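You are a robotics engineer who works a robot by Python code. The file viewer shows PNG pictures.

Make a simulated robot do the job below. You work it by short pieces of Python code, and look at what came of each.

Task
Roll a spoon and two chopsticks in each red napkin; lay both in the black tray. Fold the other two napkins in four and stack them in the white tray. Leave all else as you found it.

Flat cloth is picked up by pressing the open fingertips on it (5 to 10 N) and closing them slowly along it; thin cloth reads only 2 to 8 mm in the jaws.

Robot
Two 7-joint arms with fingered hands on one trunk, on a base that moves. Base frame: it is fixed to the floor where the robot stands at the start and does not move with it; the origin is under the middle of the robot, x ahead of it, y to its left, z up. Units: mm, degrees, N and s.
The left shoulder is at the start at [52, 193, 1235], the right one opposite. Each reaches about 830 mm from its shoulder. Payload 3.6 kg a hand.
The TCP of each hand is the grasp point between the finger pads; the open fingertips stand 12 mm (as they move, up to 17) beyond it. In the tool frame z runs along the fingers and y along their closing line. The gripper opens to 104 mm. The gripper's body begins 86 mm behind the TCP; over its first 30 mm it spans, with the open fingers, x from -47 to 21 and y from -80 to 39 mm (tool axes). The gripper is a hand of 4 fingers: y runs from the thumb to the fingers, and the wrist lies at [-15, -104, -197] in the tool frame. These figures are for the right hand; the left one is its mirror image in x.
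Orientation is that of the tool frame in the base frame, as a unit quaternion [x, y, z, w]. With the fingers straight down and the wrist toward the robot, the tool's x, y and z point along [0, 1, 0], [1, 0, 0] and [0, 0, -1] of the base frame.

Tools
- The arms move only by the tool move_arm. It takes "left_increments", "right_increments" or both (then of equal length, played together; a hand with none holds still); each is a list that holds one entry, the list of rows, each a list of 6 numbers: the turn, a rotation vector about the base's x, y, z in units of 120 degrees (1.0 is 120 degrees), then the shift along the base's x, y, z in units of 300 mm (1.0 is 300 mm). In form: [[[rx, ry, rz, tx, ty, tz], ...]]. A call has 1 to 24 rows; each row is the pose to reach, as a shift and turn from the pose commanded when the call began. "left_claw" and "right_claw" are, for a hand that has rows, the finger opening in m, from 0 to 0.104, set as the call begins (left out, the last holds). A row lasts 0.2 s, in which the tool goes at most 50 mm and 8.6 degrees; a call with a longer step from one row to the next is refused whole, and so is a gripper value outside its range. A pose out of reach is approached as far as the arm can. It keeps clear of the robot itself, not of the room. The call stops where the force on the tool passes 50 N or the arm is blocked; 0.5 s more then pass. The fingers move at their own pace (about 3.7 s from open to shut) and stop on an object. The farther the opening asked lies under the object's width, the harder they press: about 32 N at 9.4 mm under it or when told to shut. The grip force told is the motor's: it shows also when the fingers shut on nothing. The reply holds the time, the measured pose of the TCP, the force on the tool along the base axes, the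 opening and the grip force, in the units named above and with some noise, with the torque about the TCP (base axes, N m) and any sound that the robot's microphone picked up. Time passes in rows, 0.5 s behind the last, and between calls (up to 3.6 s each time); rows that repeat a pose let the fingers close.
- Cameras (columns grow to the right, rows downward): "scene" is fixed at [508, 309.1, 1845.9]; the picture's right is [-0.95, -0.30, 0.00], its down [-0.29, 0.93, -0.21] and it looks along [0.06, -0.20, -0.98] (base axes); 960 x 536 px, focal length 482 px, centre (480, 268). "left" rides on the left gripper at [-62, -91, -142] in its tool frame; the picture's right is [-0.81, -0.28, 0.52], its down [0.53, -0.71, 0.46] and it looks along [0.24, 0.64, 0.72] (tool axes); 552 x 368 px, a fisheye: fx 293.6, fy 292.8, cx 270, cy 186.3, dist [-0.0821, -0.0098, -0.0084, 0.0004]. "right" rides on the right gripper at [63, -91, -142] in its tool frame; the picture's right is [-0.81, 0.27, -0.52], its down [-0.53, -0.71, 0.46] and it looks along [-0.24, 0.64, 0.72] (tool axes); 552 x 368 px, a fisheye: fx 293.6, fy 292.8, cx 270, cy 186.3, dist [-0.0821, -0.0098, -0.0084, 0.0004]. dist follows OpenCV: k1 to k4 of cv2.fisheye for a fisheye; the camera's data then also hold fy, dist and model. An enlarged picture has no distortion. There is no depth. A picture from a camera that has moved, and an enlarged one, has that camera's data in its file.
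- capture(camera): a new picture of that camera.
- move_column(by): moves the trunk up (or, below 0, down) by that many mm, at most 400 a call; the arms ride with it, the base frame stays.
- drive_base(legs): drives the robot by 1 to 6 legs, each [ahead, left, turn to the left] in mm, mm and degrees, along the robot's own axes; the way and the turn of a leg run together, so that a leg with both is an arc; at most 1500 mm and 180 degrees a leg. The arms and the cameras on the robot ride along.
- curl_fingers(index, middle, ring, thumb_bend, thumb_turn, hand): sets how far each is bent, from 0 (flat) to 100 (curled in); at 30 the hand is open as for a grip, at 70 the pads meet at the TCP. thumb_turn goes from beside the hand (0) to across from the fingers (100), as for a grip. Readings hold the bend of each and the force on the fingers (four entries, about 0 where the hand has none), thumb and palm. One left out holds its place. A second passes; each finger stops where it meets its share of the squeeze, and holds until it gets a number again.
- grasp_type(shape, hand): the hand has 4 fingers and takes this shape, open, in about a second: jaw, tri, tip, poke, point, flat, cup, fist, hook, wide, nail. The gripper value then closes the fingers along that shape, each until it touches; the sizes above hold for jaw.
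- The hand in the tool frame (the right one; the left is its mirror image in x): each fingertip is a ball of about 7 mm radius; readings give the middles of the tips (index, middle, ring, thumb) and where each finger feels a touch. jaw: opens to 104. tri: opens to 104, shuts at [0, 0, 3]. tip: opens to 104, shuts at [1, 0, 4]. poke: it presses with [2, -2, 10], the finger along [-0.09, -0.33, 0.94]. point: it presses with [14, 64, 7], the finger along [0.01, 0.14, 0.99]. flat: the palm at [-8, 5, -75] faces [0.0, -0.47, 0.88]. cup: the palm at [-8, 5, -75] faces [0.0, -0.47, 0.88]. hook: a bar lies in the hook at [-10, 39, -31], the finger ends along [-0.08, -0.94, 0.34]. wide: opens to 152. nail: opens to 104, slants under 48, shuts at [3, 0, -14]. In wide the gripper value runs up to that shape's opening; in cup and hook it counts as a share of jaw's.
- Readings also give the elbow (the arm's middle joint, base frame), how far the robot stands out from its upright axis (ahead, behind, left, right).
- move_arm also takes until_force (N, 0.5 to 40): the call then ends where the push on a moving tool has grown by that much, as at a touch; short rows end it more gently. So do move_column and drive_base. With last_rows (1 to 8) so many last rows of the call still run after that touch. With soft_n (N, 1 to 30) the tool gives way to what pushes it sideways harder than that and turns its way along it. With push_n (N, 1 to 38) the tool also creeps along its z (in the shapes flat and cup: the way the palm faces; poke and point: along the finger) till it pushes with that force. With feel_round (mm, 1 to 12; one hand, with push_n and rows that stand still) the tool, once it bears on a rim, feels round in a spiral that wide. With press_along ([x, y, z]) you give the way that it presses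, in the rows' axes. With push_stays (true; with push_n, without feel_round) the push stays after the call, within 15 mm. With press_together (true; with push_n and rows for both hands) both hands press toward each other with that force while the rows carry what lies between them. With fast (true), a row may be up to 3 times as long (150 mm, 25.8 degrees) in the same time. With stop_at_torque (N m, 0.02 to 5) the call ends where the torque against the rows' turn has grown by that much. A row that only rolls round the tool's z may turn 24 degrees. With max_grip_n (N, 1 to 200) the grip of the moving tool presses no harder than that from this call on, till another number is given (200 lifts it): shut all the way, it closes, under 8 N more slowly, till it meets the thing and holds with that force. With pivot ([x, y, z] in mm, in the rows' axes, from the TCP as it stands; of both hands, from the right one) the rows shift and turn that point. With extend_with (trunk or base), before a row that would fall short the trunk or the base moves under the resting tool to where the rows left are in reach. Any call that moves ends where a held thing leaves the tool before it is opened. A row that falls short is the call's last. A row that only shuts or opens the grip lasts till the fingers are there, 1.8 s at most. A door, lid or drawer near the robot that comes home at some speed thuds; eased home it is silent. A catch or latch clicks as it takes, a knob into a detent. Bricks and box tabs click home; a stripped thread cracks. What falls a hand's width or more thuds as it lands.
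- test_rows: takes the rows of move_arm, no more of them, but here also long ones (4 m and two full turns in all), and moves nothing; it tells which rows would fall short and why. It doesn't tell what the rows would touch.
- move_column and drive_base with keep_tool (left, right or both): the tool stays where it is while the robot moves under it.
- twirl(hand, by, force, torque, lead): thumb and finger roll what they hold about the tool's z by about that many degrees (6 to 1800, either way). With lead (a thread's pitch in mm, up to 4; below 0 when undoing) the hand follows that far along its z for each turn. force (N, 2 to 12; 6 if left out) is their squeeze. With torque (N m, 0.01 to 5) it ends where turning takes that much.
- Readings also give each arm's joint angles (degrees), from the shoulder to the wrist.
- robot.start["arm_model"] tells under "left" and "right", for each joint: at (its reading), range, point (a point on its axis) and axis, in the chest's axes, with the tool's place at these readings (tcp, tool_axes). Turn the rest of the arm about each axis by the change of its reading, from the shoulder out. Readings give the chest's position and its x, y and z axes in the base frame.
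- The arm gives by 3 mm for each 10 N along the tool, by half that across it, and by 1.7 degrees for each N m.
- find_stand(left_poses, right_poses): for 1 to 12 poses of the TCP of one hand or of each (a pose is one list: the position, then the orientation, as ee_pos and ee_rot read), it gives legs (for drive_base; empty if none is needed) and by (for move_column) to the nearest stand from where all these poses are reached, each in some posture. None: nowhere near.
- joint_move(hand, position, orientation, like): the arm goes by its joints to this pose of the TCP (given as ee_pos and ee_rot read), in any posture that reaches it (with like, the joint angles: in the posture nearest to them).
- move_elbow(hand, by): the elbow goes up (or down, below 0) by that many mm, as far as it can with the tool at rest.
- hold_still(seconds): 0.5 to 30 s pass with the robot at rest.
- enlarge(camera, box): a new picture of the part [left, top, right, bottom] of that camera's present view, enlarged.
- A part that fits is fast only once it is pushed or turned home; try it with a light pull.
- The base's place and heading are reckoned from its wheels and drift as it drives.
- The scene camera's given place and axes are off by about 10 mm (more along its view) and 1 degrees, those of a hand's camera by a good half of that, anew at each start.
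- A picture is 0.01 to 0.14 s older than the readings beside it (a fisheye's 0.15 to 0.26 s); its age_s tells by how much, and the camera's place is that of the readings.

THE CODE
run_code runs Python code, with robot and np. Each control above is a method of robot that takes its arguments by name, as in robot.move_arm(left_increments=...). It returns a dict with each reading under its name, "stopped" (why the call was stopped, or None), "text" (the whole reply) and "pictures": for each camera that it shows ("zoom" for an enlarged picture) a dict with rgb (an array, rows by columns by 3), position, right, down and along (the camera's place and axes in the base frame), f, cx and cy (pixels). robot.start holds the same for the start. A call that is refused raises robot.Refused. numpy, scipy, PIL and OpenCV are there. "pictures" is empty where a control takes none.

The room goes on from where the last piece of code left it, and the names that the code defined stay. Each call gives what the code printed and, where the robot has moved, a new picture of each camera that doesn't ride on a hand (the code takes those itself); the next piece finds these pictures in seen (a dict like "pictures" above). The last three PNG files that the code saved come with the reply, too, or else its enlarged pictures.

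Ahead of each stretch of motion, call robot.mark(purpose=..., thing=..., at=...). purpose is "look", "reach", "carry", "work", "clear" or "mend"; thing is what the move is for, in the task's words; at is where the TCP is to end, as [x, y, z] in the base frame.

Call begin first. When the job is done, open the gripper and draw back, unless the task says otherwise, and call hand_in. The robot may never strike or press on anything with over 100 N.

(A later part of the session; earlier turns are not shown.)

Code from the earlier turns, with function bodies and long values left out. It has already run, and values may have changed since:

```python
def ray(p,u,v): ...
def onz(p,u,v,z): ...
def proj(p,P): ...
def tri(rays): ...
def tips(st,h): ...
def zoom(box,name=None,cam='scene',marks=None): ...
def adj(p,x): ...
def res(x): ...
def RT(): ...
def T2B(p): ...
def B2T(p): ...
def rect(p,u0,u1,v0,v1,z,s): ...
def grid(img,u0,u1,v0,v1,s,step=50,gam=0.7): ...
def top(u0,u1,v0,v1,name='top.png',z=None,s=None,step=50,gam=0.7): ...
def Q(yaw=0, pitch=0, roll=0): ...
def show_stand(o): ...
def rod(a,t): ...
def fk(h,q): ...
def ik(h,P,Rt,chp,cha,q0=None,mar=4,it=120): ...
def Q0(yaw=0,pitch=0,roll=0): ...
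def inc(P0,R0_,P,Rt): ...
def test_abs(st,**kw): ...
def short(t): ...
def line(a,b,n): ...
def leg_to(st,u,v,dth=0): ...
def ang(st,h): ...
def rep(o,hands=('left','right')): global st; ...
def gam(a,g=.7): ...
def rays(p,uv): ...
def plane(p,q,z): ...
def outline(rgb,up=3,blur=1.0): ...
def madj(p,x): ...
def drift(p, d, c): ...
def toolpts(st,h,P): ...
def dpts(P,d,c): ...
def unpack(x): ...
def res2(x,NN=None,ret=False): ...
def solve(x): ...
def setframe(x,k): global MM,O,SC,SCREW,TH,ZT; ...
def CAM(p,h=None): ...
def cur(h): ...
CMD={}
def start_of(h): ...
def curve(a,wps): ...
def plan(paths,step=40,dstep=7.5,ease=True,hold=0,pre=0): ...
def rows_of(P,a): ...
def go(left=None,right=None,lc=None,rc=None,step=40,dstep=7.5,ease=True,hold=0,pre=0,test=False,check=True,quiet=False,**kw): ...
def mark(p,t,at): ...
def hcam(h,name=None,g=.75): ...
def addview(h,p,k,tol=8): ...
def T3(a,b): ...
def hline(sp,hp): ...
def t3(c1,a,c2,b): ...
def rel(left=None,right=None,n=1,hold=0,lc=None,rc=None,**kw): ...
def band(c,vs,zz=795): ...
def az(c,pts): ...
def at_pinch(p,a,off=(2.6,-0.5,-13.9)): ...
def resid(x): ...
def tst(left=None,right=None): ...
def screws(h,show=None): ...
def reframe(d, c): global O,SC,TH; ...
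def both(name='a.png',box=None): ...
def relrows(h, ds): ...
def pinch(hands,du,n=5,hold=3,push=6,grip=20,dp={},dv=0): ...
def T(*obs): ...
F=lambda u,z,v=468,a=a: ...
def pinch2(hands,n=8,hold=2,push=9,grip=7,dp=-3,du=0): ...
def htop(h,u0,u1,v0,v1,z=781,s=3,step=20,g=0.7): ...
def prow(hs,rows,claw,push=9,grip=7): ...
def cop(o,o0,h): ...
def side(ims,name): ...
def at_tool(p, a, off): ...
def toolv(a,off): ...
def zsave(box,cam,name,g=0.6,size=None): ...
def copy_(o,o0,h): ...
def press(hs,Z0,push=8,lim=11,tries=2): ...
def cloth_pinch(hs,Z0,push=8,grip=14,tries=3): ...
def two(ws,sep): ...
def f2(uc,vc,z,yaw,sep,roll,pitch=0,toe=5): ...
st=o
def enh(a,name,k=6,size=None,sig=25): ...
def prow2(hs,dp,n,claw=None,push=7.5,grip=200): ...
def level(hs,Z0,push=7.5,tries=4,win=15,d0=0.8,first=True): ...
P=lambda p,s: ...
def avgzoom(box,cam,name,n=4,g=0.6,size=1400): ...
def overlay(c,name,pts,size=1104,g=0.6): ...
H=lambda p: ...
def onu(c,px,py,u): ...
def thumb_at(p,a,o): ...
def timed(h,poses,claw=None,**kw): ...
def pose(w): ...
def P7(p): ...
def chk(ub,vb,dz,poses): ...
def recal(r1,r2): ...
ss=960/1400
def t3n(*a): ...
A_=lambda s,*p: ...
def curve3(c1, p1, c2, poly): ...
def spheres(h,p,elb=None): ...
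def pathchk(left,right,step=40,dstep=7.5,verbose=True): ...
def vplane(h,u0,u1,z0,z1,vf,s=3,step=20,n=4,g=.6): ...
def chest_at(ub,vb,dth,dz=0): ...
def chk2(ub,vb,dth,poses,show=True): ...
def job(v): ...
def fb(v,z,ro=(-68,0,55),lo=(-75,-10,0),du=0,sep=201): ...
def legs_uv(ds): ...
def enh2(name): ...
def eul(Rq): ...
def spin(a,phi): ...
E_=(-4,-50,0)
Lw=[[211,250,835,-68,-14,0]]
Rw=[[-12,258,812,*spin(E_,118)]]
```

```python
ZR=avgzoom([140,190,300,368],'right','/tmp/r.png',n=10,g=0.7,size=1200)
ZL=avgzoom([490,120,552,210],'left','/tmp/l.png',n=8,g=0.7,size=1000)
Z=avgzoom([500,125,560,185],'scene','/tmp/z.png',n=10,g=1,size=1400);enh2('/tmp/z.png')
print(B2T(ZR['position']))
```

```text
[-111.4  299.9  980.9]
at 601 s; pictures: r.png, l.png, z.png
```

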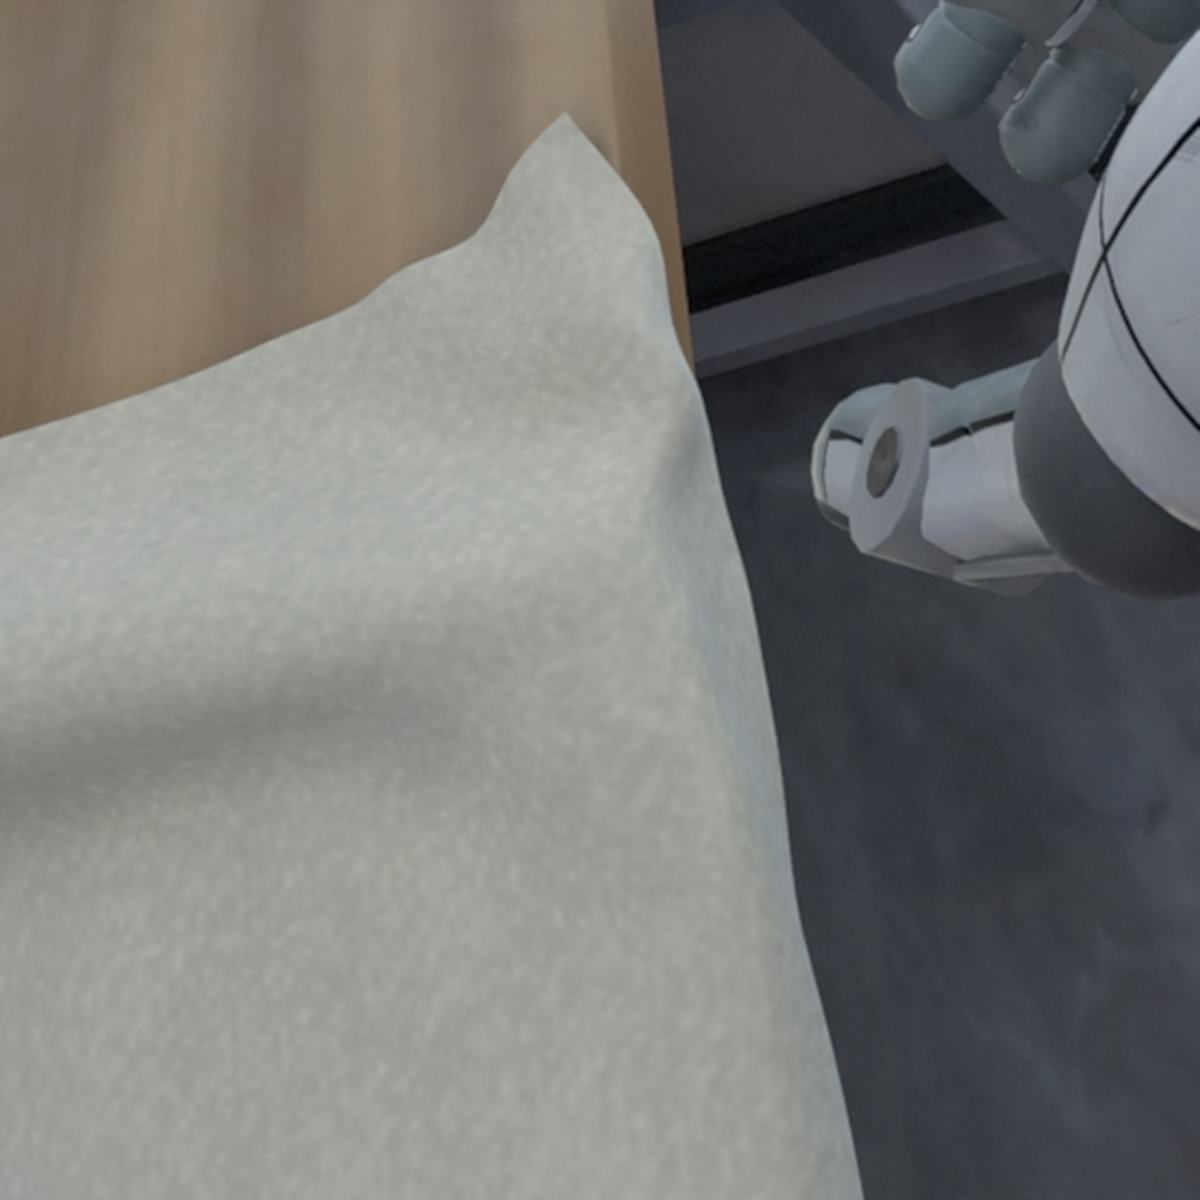

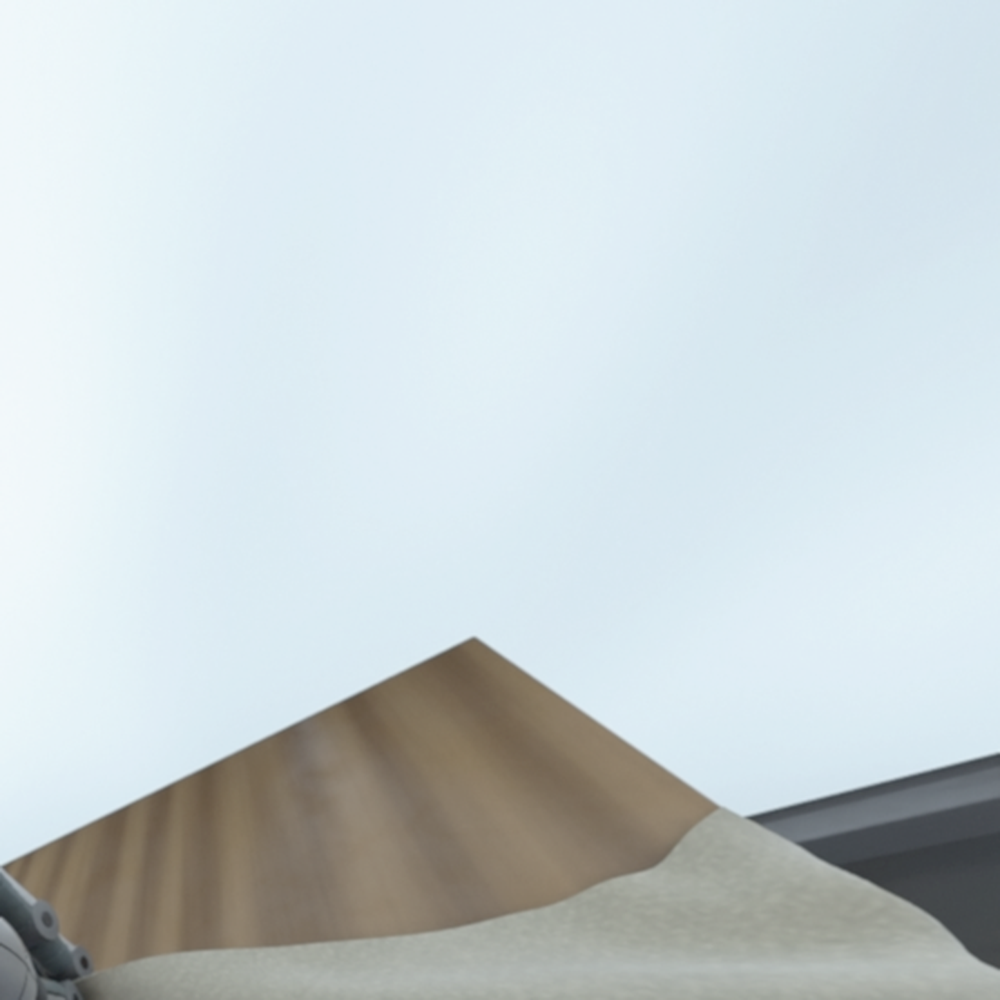

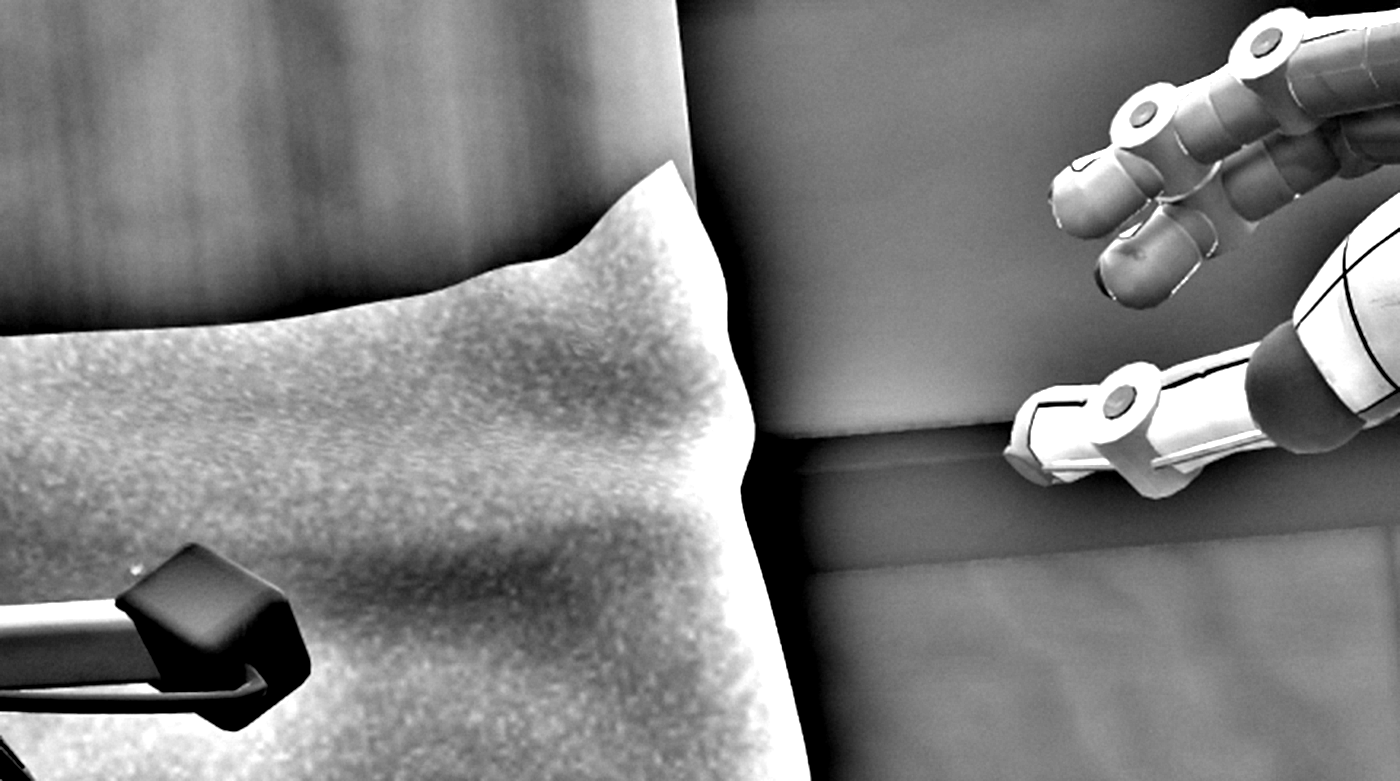

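```python
CS=CAM(Z);CR=CAM(ZR,'right');s2=552/1200
print('tip',t3(CS,A_(ss,672,160),CR,A_(s2,566,113)))
nh=np.array([(566,113),(630,190),(660,245),(672,325),(700,395),(722,490),(752,600),(775,730),(798,910),(862,1200)])*s2
for p in[(695,205),(712,240),(728,300)]: print('near',curve3(CS,np.array(p)*ss,CR,nh))
th=np.array([(566,113),(515,165),(478,235),(400,272),(350,310),(150,392),(0,437)])*s2
for p in[(620,200),(568,252),(490,270),(430,292),(250,323),(0,336)]: print('top',curve3(CS,np.array(p)*ss,CR,th))
for p in[(700,395),(722,490),(752,600),(775,730),(798,910),(862,1200)]: print('droop',onu(CR,*(np.array(p)*s2),-7))
```

```text
tip (array([  3.4, 192.4, 785.1]), [1.3, 1.3])
near (array([ -0.3, 199.9, 784.4]), [0.1, 0.1])
near (array([ -3.1, 205.7, 781.6]), [0.1, 0.1])
near (array([ -5.6, 215.2, 775.6]), [0.0, 0.0])
top (array([ 13. , 195.8, 780.6]), [0.0, 0.0])
top (array([ 23.4, 204.4, 778.6]), [0.0, 0.0])
top (array([ 36.7, 198.5, 761.3]), [0.0, 0.0])
top (array([ 49. , 206.1, 770.4]), [0.0, 0.0])
top (array([ 81.6, 194.1, 737.6]), [0.0, 0.0])
top (array([129.6, 158.4, 665. ]), [0.0, 0.0])
droop [ -7.  242.  767.9]
droop [ -7.  256.7 764.1]
droop [ -7.  273.1 758.2]
droop [ -7.  291.8 755.9]
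droop [ -7.  315.4 755.9]
droop [ -7.  351.1 747.3]
at 601 s; pictures: none, as the robot has not moved
```

```python
def elb(h,poses):
    q=st[h+'_joint angles']
    for p in poses:
        q,e,a,el=ik(h,T2B(p[:3]),Q(*p[3:]),np.array(st['chest position']),st['chest axes'],q0=q,mar=1.5,it=200)
        print(np.round(p).astype(int),'e%.0f a%.0f'%(e,a),np.round(q).astype(int),'elbow',B2T(el).round())
print(B2T(st['right_elbow']))
E2=(-6,-50,0)
elb('right',[[-60,230,815,*spin(E2,p)] for p in(90,60,30,0)]+[[-5,213,783,*E2]]+[[-8,v_,z_,*spin(E2,p)] for v_,z_,p in[(225,830,-30),(270,885,-60),(335,905,-90),(400,870,-105),(445,810,-120),(445,805,-140)]])
```

```text
[-471.5  283.6  944. ]
[-60 230 815 -96   0  50] e0 a0 [ 24  33 -48 114 -35 -75 145] elbow [-479.  251.  961.]
[-60 230 815 -76 -23  46] e0 a0 [ 26  41 -57 110 -53 -64 141] elbow [-493.  218.  984.]
[-60 230 815 -48 -42  31] e0 a0 [ 30  48 -64 104 -72 -52 139] elbow [-498.  188. 1010.]
[-60 230 815  -6 -50   0] e0 a0 [ 36  54 -70 100 -93 -41 140] elbow [-494.  160. 1038.]
[ -5 213 783  -6 -50   0] e0 a0 [ 43  45 -71  84 -99 -38 149] elbow [-444.  176. 1012.]
[ -8 225 830  36 -42 -31] e0 a0 [  54   54  -79   93 -115  -27  146] elbow [-447.  134. 1064.]
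[ -8 270 885  64 -23 -46] e0 a0 [  73   60  -90  108 -130   -9  145] elbow [-433.  105. 1119.]
[ -8 335 905  84   0 -50] e0 a0 [  98   53 -112  117 -138    7  143] elbow [-369.   95. 1174.]
[ -8 400 870  94  11 -49] e0 a0 [  93   42 -110  117 -144   21  138] elbow [-318.  118. 1144.]
[ -8 445 810 104  23 -46] e0 a0 [  90   29 -115  110 -148   28  134] elbow [-264.  156. 1118.]
[ -8 445 805 121  36 -37] e0 a0 [ 102   18 -126  109 -139   33  124] elbow [-209.  184. 1165.]
at 601 s; pictures: none, as the robot has not moved
```

```python
def fing_at(p,a,o): return at_tool(p,a,[0,o/2+7,4])
p1=fing_at([18,213,796],E2,38)
mark('reach','beige napkin: near corner',p1)
go(right=[[-68,236,816,*spin(E2,60)],[-50,220,805,*spin(E2,15)],fing_at([2,214,806],E2,38),p1],step=25,dstep=8,hold=1)
print(B2T(tips(st,'right')))
F0=np.array(st['right_force'])
o=rel(right=[0,0,-11],n=8,until_force=1.5)
print(B2T(tips(st,'right')),np.array(st['right_force'])-F0)
```

```text
t 605.3 stopped: None base [-381.   585.9] -29.6
  right [ -1.3 215.  779. ] [ -6.  -49.9   0.1] F [-0.2  0.1 -0.7] open 36.7 grip 0.0 ff [0.1, 0.1, 0.0, 0.0, 0.0, 0.1] q [ 44.  44. -72.  82. -99. -38. 150.]
  > right joints allow a turn about the tool's z of: [240.0, -120.0]
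  > stops so far: 1
[[ 19.2 221.8 796.5]
 [ 17.8 203.4 796.4]
 [-51.3 194.7 809.9]
 [-16.1 216.1 757.2]]
t 607.6 stopped: stopped in row 8 (right hand): the force on the tool changed by as much as was asked; the commanded pose now lies on the row's line, as far along as the tool got base [-381.   585.9] -29.6
  right [ -1.5 215.7 769.7] [ -5.9 -49.8   0. ] F [ 0.1 -0.1  0.1] open 37.1 grip 0.1 ff [0.0, 0.0, 0.1, 0.0, 0.0, 0.0] q [  44.   42.  -73.   80. -101.  -39.  151.]
  > right joints allow a turn about the tool's z of: [240.0, -120.0]
  > stops so far: 1
  > stopped in row 8 (right hand): the force on the tool changed by as much as was asked; the commanded pose now lies on the row's line, as far along as the tool got
[[ 19.1 222.5 787.2]
 [ 17.6 204.2 787.1]
 [-51.5 195.4 800.7]
 [-16.3 216.8 747.9]] [ 0.3 -0.1  0.8]
at 608 s; pictures: scene
```

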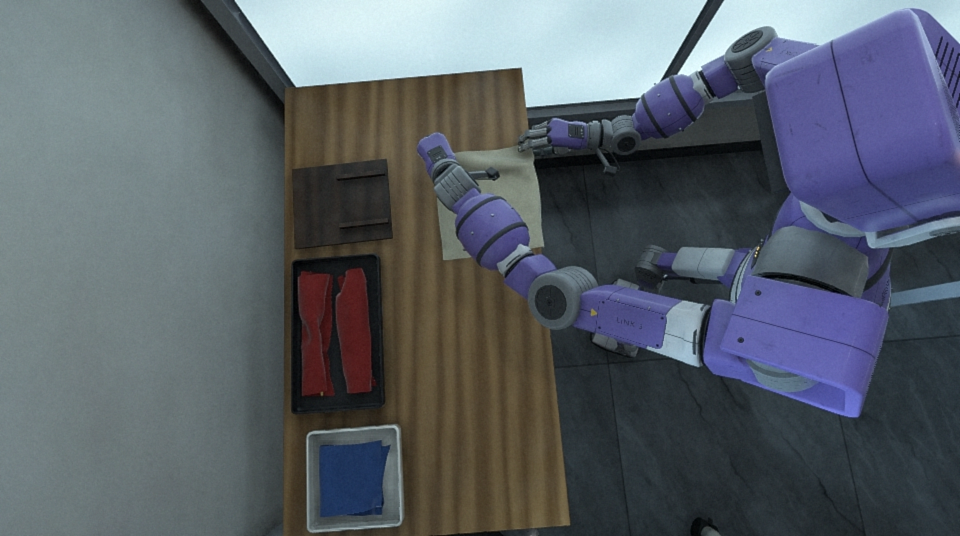

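```python
c0=cur('right');mark('work','slide the beige corner over the table edge',[c0[0]-17,c0[1],c0[2]])
timed('right',[c0+[-d_,0,-0.7,0,0,0] for d_ in(1,5,10,14,17,17)])
print(B2T(tips(st,'right')))
ZR=avgzoom([130,170,350,350],'right','/tmp/r.png',n=6,g=0.6,size=1200)
Z=avgzoom([500,125,560,185],'scene','/tmp/z.png',n=6,g=.8,size=1200)
```

```text
t 609.2 stopped: None base [-381.   585.9] -29.6
  right [-18.4 215.7 769.5] [ -6.  -49.9  -0.1] F [1.  0.1 1.3] open 37.1 grip 0.1 ff [0.0, 0.0, 0.1, 0.0, 0.0, 0.0] q [  42.   44.  -73.   82. -101.  -40.  151.]
  > right joints allow a turn about the tool's z of: [240.0, -120.0]
  > stops so far: 1
[[  2.2 222.5 787. ]
 [  0.7 204.1 786.9]
 [-68.5 195.5 800.4]
 [-33.2 216.8 747.7]]
at 609 s; pictures: scene, r.png, z.png
```

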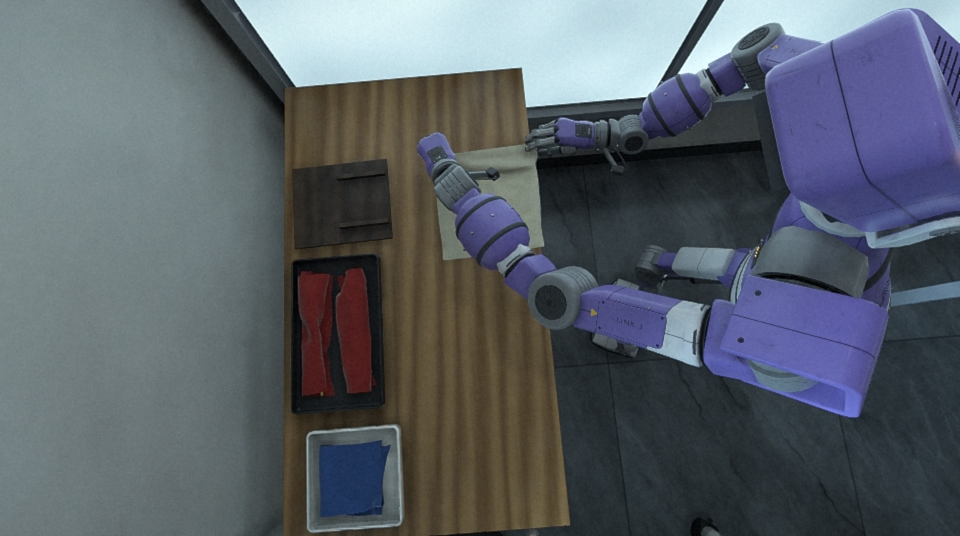

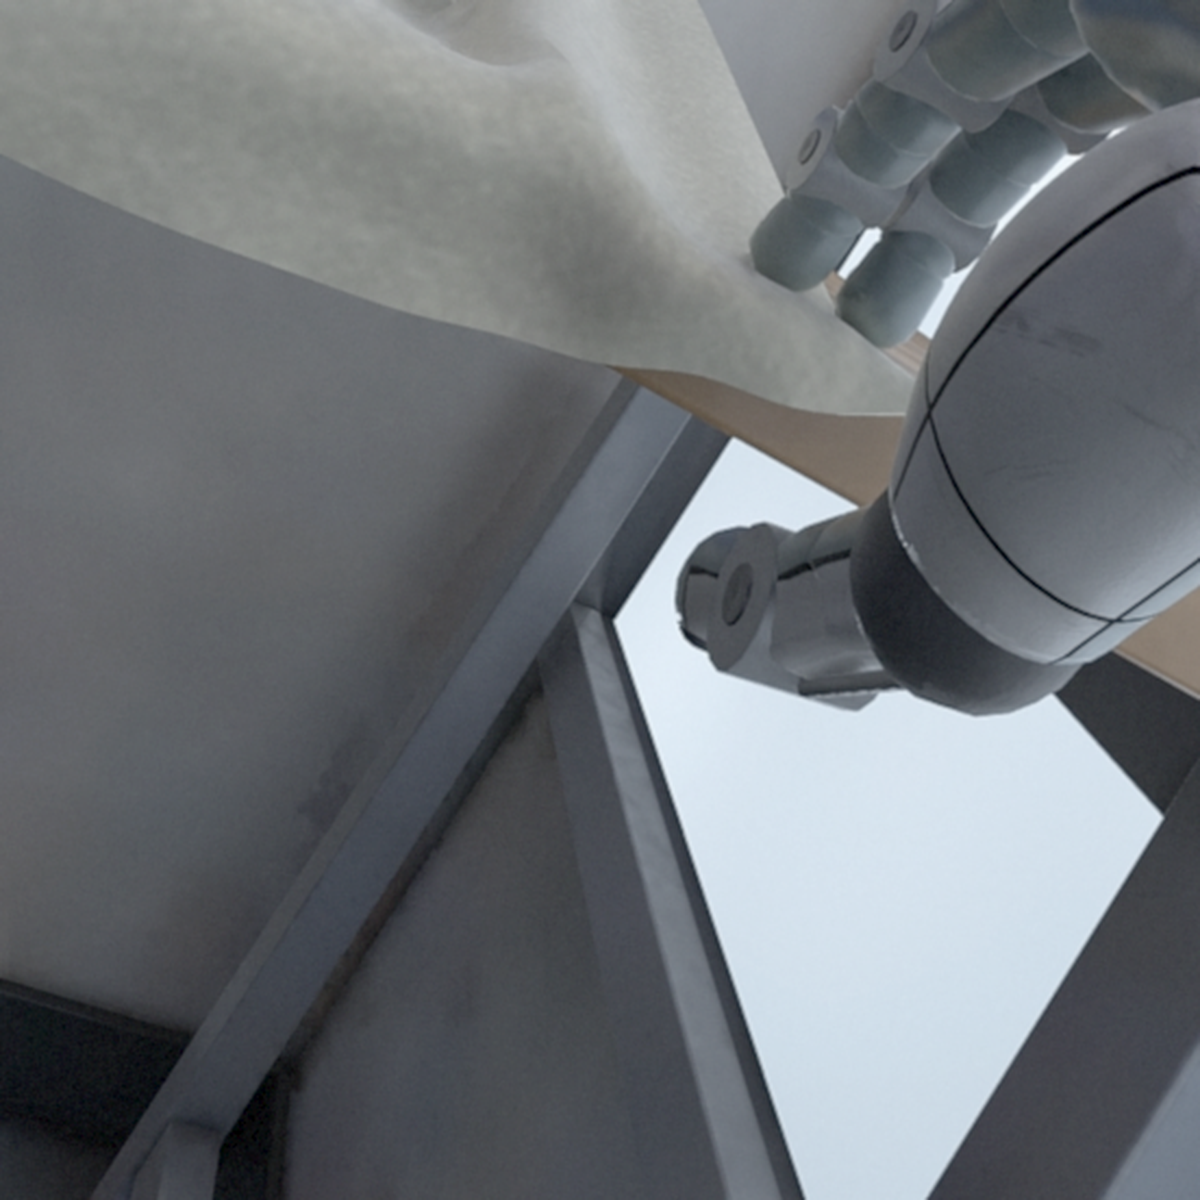

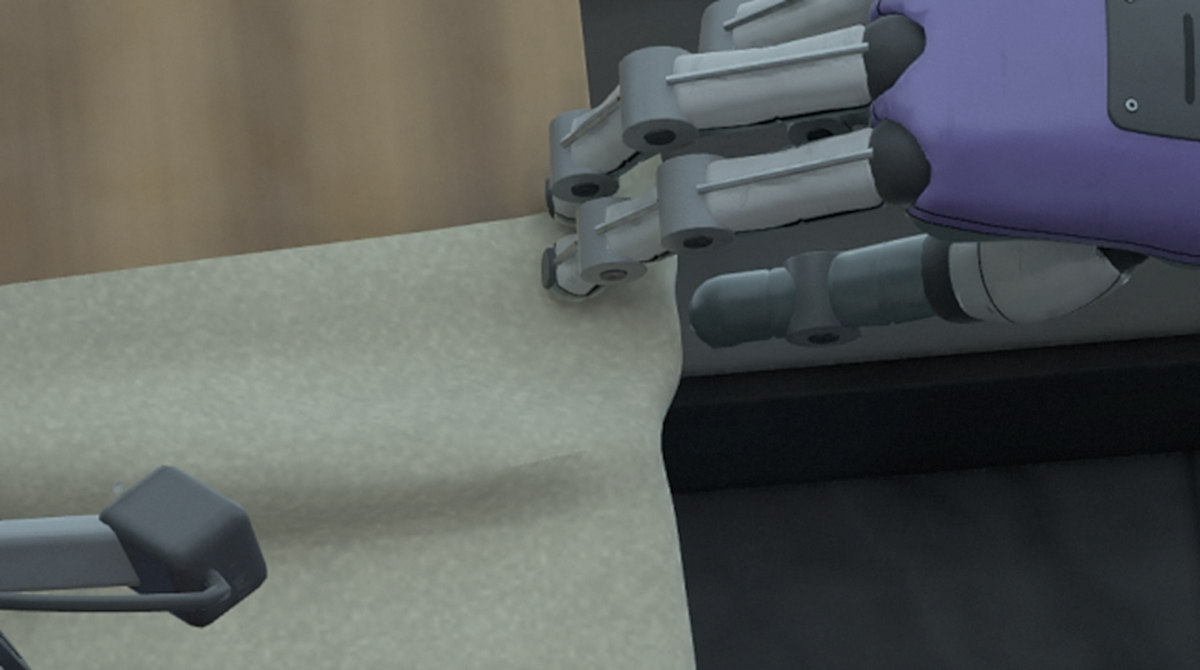

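```python
mark('reach','beige napkin: near corner',[-6,221,783])
cl=cur('left');cl[0]-=4
go(left=[cl,cl],right=[thumb_at([-24,219,752],E2,37),thumb_at([-10.5,221,757],E2,37)],step=10,quiet=True)
mark('work','pinch the near corner of the beige napkin',[-6,221,783])
ps=[thumb_at([-10,221,z_],E2,o_) for z_,o_ in[(763,33),(769,27),(774,22),(776,16),(776.5,11),(776.5,5),(776.5,0),(776.5,0),(776.5,0)]]
o=timed('right',ps,claw=0,max_grip_n=12);print(B2T(tips(st,'right')),o['right_fingertips'])
ZR=avgzoom([130,170,350,350],'right','/tmp/r.png',n=4,g=0.6,size=1000)
Z=avgzoom([500,125,560,185],'scene','/tmp/z.png',n=4,g=.8,size=1200)
```

```text
t 612.8 stopped: None base [-381.   585.9] -29.6
  right [ -5.6 220.9 787.7] [ -6.1 -50.6   0.1] F [1.4 0.3 6.5] open 5.0 grip 5.1 ff [0.3, 0.0, 0.1, 0.0, 0.1, 0.0] q [ 42.  44. -71.  85. -98. -39. 147.]
  > right joints allow a turn about the tool's z of: [230.0, -120.0]
  > stops so far: 1
[[ -0.9 228.8 786. ]
 [ -1.3 212.1 786.9]
 [-56.3 201.1 818.4]
 [-14.3 223.  774.5]] [[8.3, 1.1, 4.1], [-8.3, 2.7, 4.5], [-25.0, -6.9, -56.8], [1.1, -15.8, 1.5]]
at 614 s; pictures: scene, r.png, z.png
```

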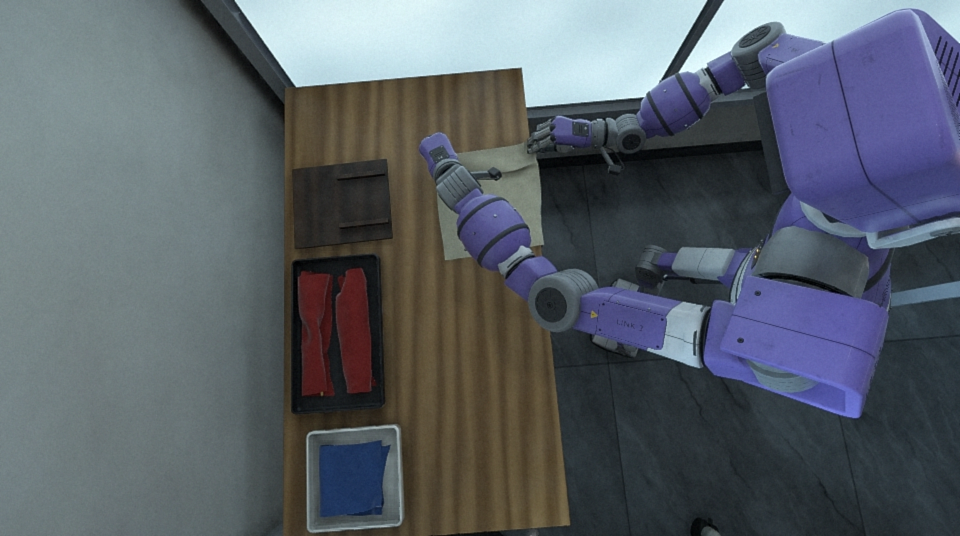

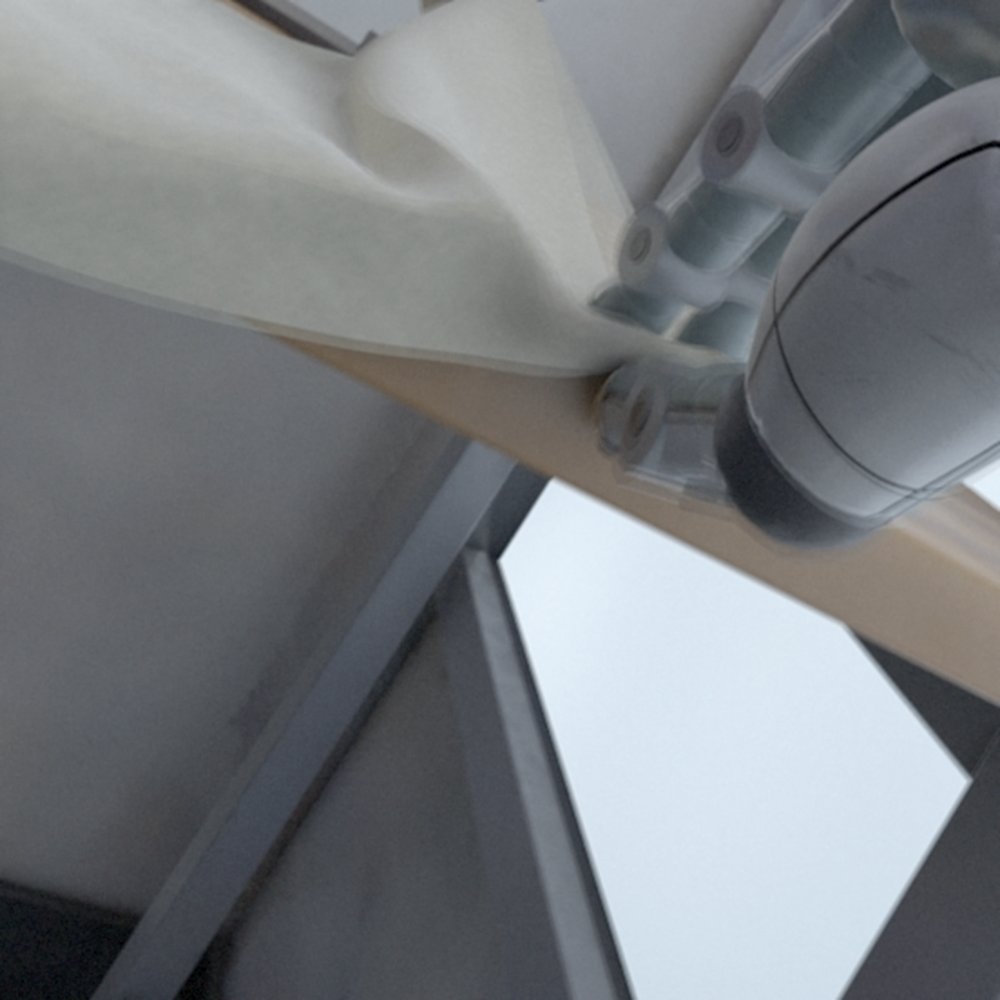

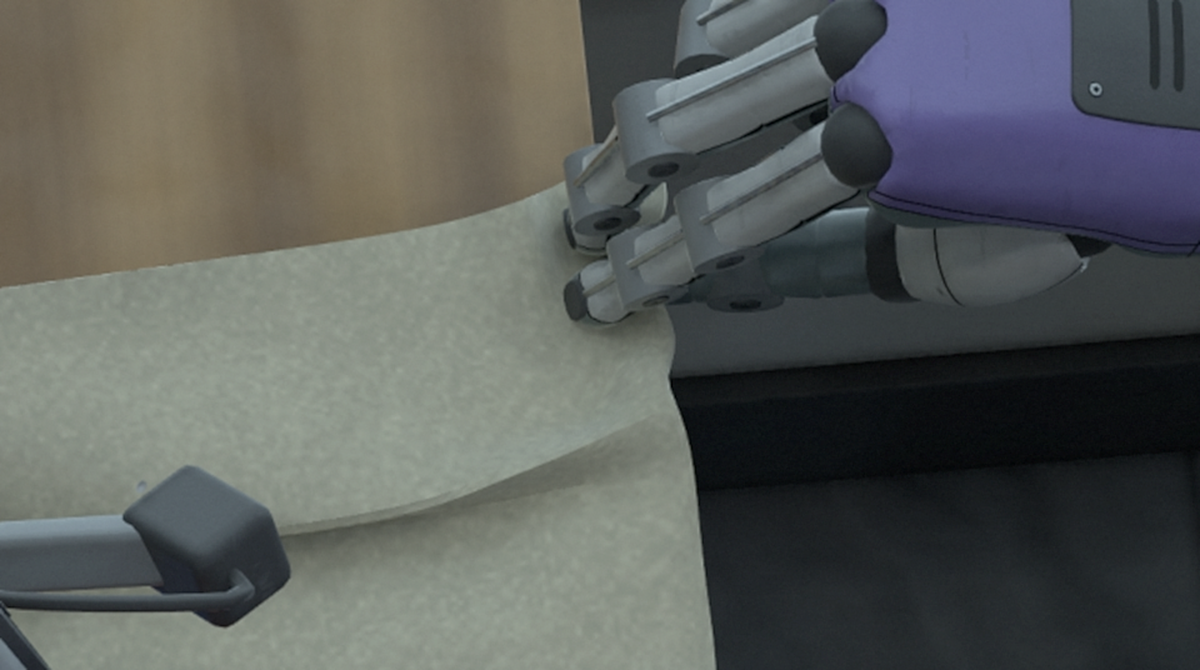

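```python
c0=cur('right')
o=timed('right',[[-6,221,790,*E2],[-6,221,793,*E2],[-6,221,793,*E2],[-6,221,793,*E2]],claw=0,max_grip_n=12);print(B2T(tips(st,'right')),o['right_fingertips'])
ZR=avgzoom([170,190,330,320],'right','/tmp/r.png',n=4,g=0.6,size=1000)
Z=avgzoom([500,125,560,185],'scene','/tmp/z.png',n=4,g=.8,size=1200)
```

```text
t 615.4 stopped: None base [-381.   585.9] -29.6
  right [ -6.3 220.4 793.2] [ -6.  -50.4  -0. ] F [ 0.1  0.2 -0.4] open 0.0 grip 11.9 ff [0.0, 0.0, 0.1, 0.0, 0.0, 0.0] q [ 42.  45. -70.  87. -97. -38. 146.]
  > right joints allow a turn about the tool's z of: [230.0, -120.0]
  > stops so far: 1
[[ -2.7 229.2 791.7]
 [ -6.  211.9 790.5]
 [-61.2 200.8 831.4]
 [-12.  220.8 782.4]] [[9.1, 0.6, 3.0], [-8.5, -1.3, 2.6], [-25.3, -4.1, -64.8], [-0.2, -11.9, 2.5]]
at 616 s; pictures: scene, r.png, z.png
```

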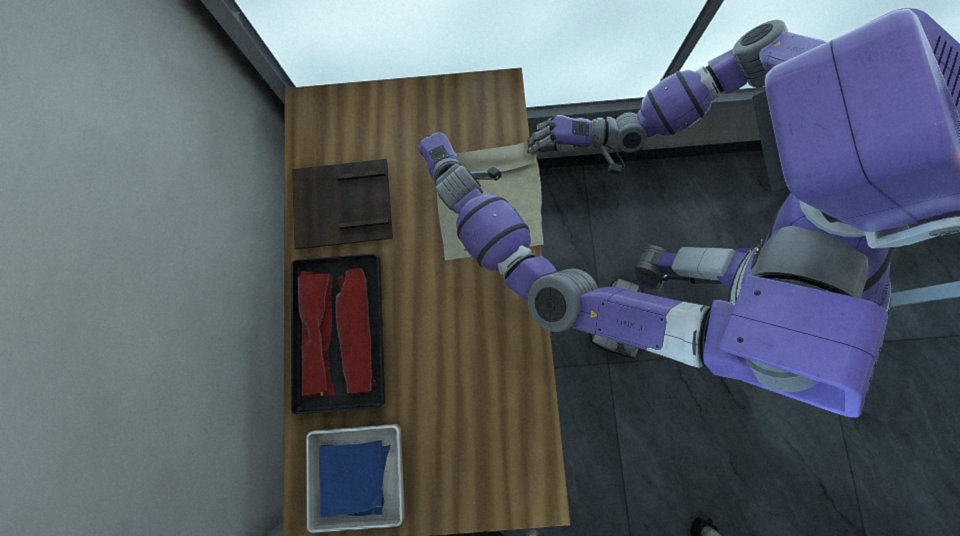

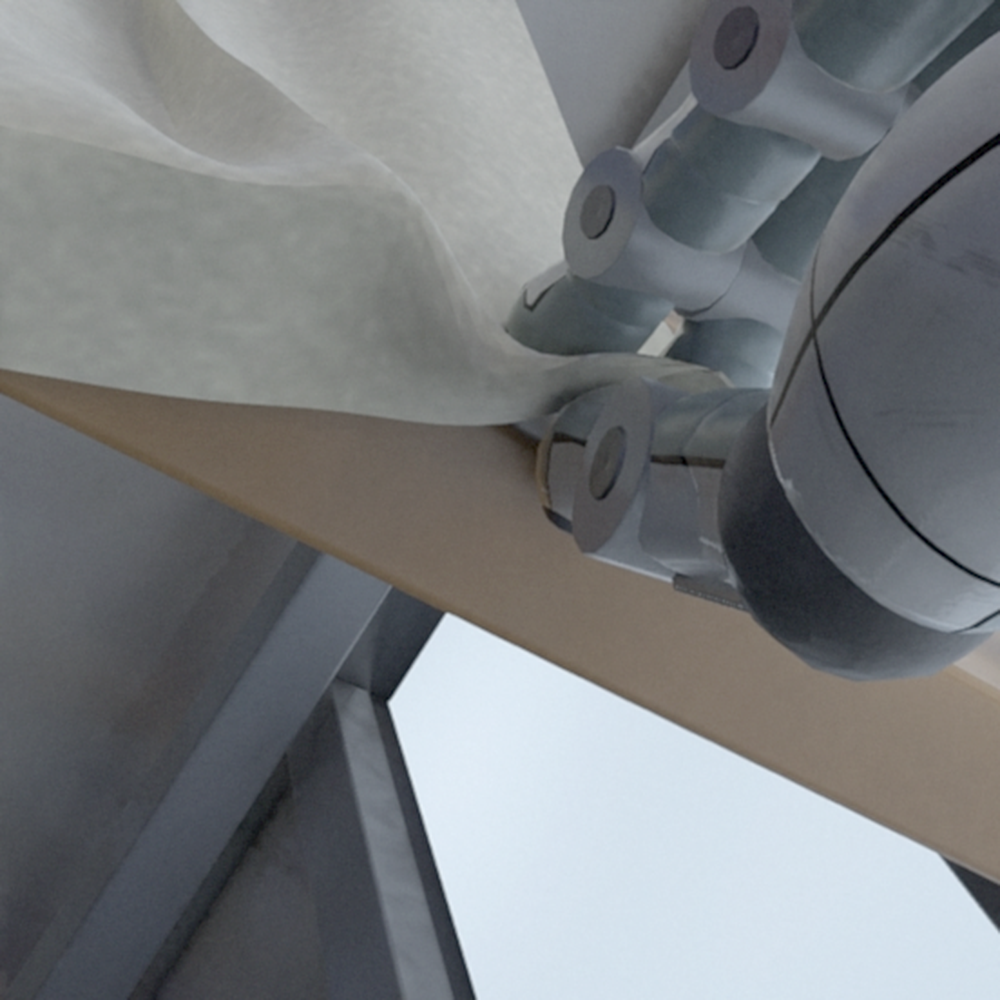

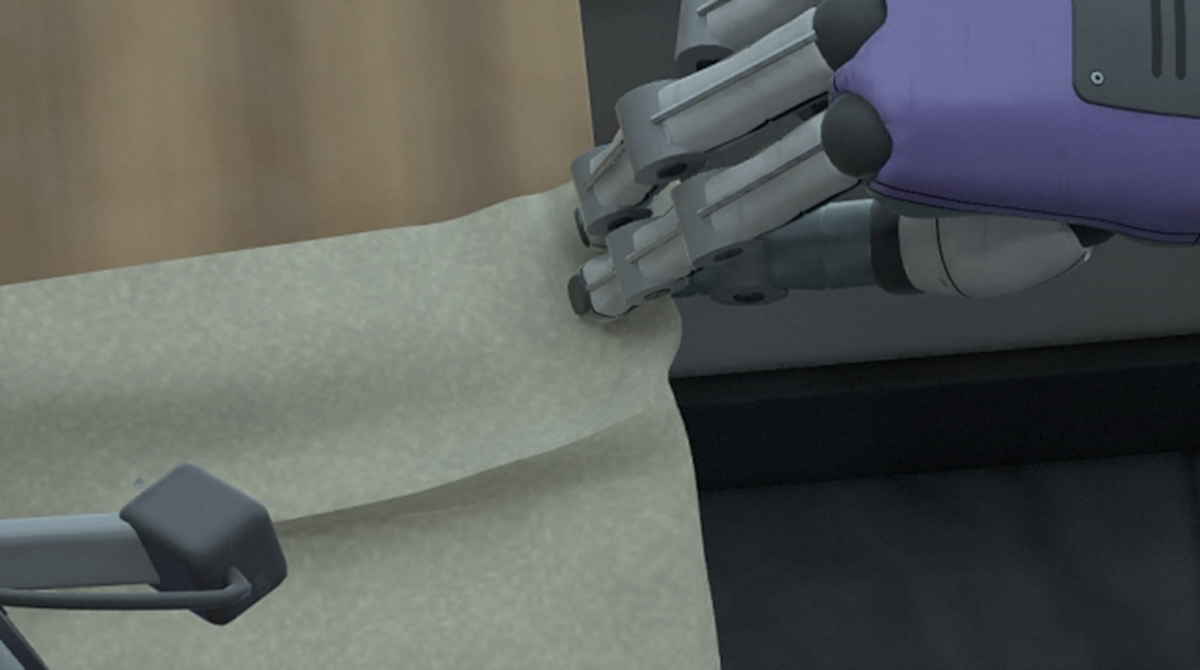

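```python
print(B2T(st['right_elbow']),st['stands out'])
elb('right',[list(cur('right'))]+[[-6,v_,z_,*spin(E2,p)] for v_,z_,p in[(240,840,-25),(290,890,-50),(340,905,-75),(400,870,-95),(445,810,-115)]])
top(-80,300,160,520,'/tmp/top.png',z=782,step=20);
```

```text
[-449.5  174.5 1014. ] [720.0, 260.0, 300.0, 470.0]
[ -6 220 793  -6 -50   0] e0 a0 [ 42  45 -70  87 -97 -38 146] elbow [-450.  175. 1013.]
[ -6 240 840  30 -44 -27] e0 a0 [  50   54  -74   98 -105  -26  137] elbow [-455.  141. 1055.]
[ -6 290 890  56 -29 -42] e0 a0 [  52   57  -68  111 -103   -4  117] elbow [-458.  130. 1072.]
[ -6 340 905  74 -11 -49] e0 a0 [  53   52  -62  118 -116   20  112] elbow [-438.  136. 1060.]
[ -6 400 870  87   4 -50] e0 a0 [  56   43  -68  117 -128   34  108] elbow [-395.  157. 1035.]
[ -6 445 810 101  19 -47] e0 a0 [  59   32  -78  110 -136   42   99] elbow [-350.  186. 1015.]
at 616 s; pictures: top.png
```

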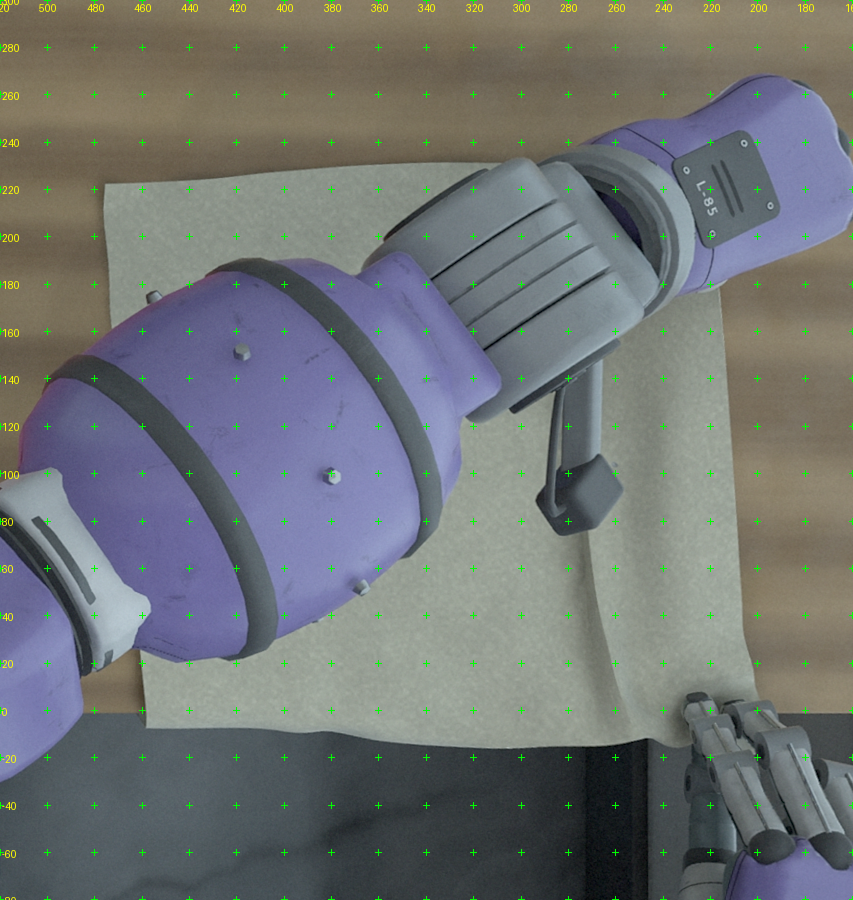

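```python
mark('work','beige napkin: draw it back to a short overhang',[130,168,810])
go(left=[[214,224,816,-58,-24,0]],right=[[-2,210,806,*E2]],step=12,quiet=True)
o=robot.drive_base(legs=legs_uv([(30,-48)]));rep(o);CMD.clear()
print(B2T(st['right_elbow']))
top(-80,300,120,480,'/tmp/top.png',z=782,step=20);both('/tmp/a.png')
```

```text
t 618.4 stopped: None base [-349.1  543.5] -29.6
  left [243.7 175.9 815.7] [-57.9 -23.8  -0.2] F [-0.3 -0.2 -0.7] open 0.0 grip 13.6 ff [0.0, 0.1, 0.0, 0.0, 0.0, 0.0] q [ 70.   4. -52.  41.  38. -16.   2.]
  right [ 27.5 161.5 805.3] [ -6.1 -50.3   0.2] F [-0.2  0.1 -0.6] open 0.0 grip 12.2 ff [0.0, 0.0, 0.0, 0.1, 0.1, 0.0] q [ 43.  47. -69.  88. -96. -36. 146.]
  > stops so far: 1
[-421.2  120.6 1020. ]
at 619 s; pictures: scene, top.png, a.png
```

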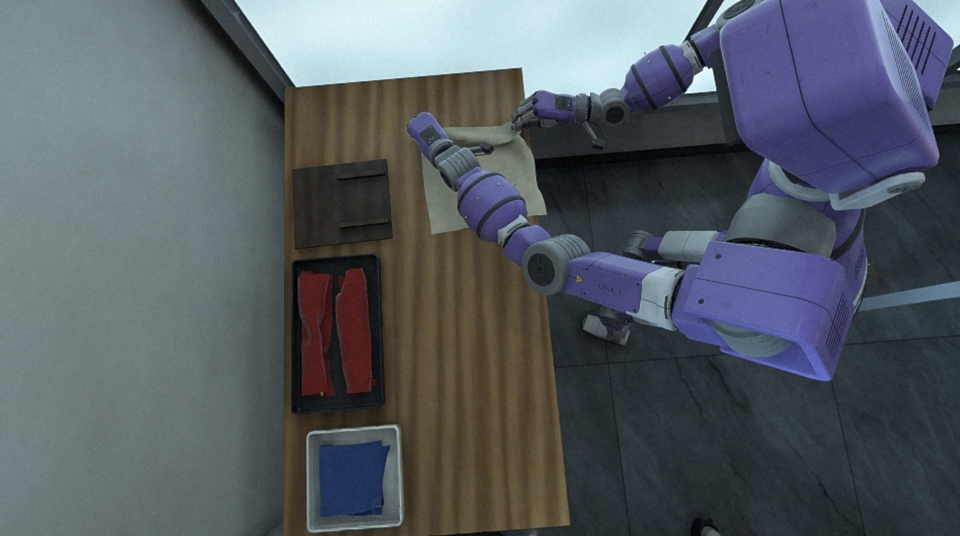

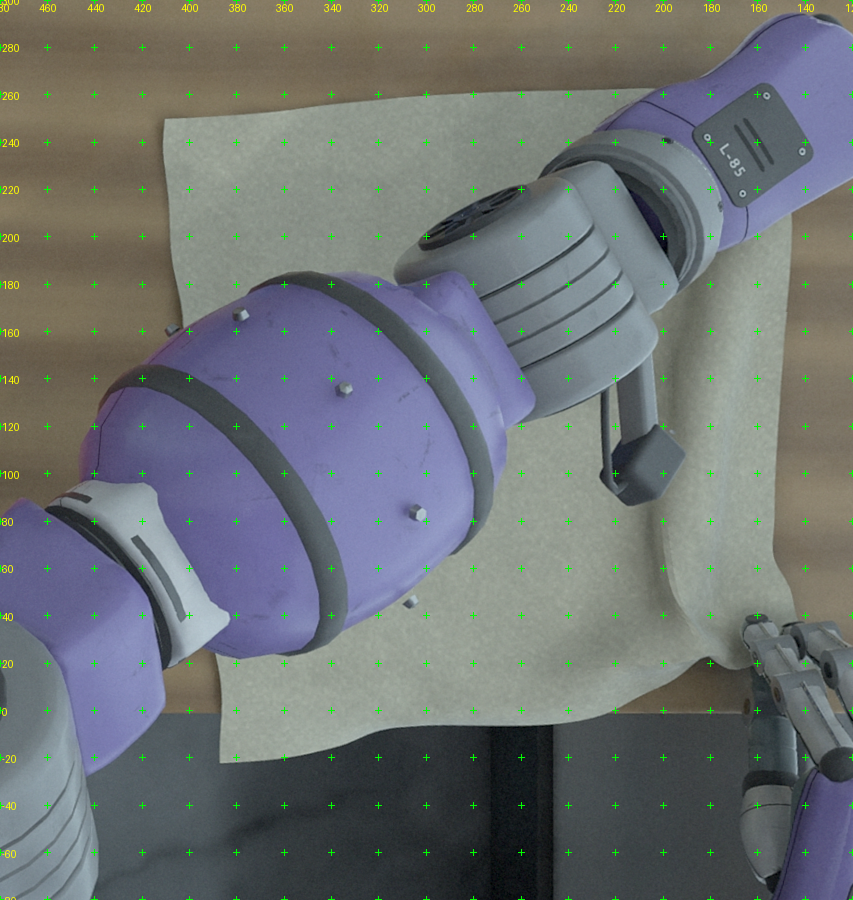

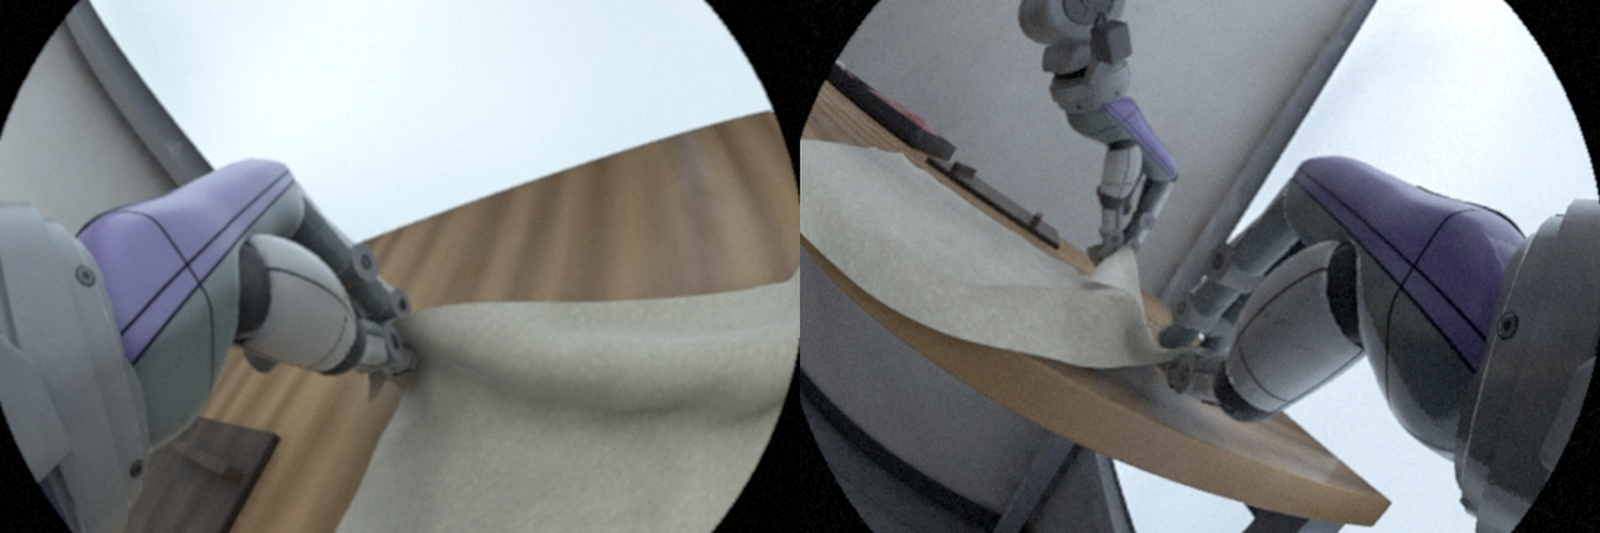

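```python
Lw=[[217,205,876,-64,-18,0],[199,273,905,-72,-14,0],[204,342,870,-76,-18,0],[207,392,816,-78,-22,0]]
Rw=[[2,186,860,*spin(E2,-25)],[-17,250,894,*spin(E2,-62)],[-12,315,864,*spin(E2,-92)],[-9,360,814,*spin(E2,-112)]]
print(pathchk(Lw,Rw,verbose=False))
mark('work','beige napkin: first fold',[99,376,815])
go(left=Lw,right=Rw,step=20,hold=1)
print(B2T(st['right_elbow']))
top(-80,300,200,460,'/tmp/top.png',z=783,step=20);both('/tmp/a.png')
```

```text
114.88397498450252
t 623.6 stopped: None base [-349.   543.3] -29.6
  left [206.9 392.1 816.6] [-77.8 -22.    0.1] F [-0.4 -0.3 -0.4] open 0.0 grip 14.3 ff [0.0, 0.0, 0.0, 0.0, 0.0, 0.0] q [ 51.  41. -45.  81.  91. -30. -49.]
  right [ -9.3 360.  815.1] [ 98.6  16.7 -47.8] F [ 0.2 -0.3 -0.3] open 0.0 grip 11.8 ff [0.0, 0.1, 0.0, 0.1, 0.0, 0.0] q [  68.   43.  -90.  115. -137.   31.  109.]
  > left joints allow a turn about the tool's z of: [130.0, 0.0]
  > right joints allow a turn about the tool's z of: [110.0, -180.0]
  > stops so far: 1
[-338.8   92.8 1063. ]
at 624 s; pictures: scene, top.png, a.png
```

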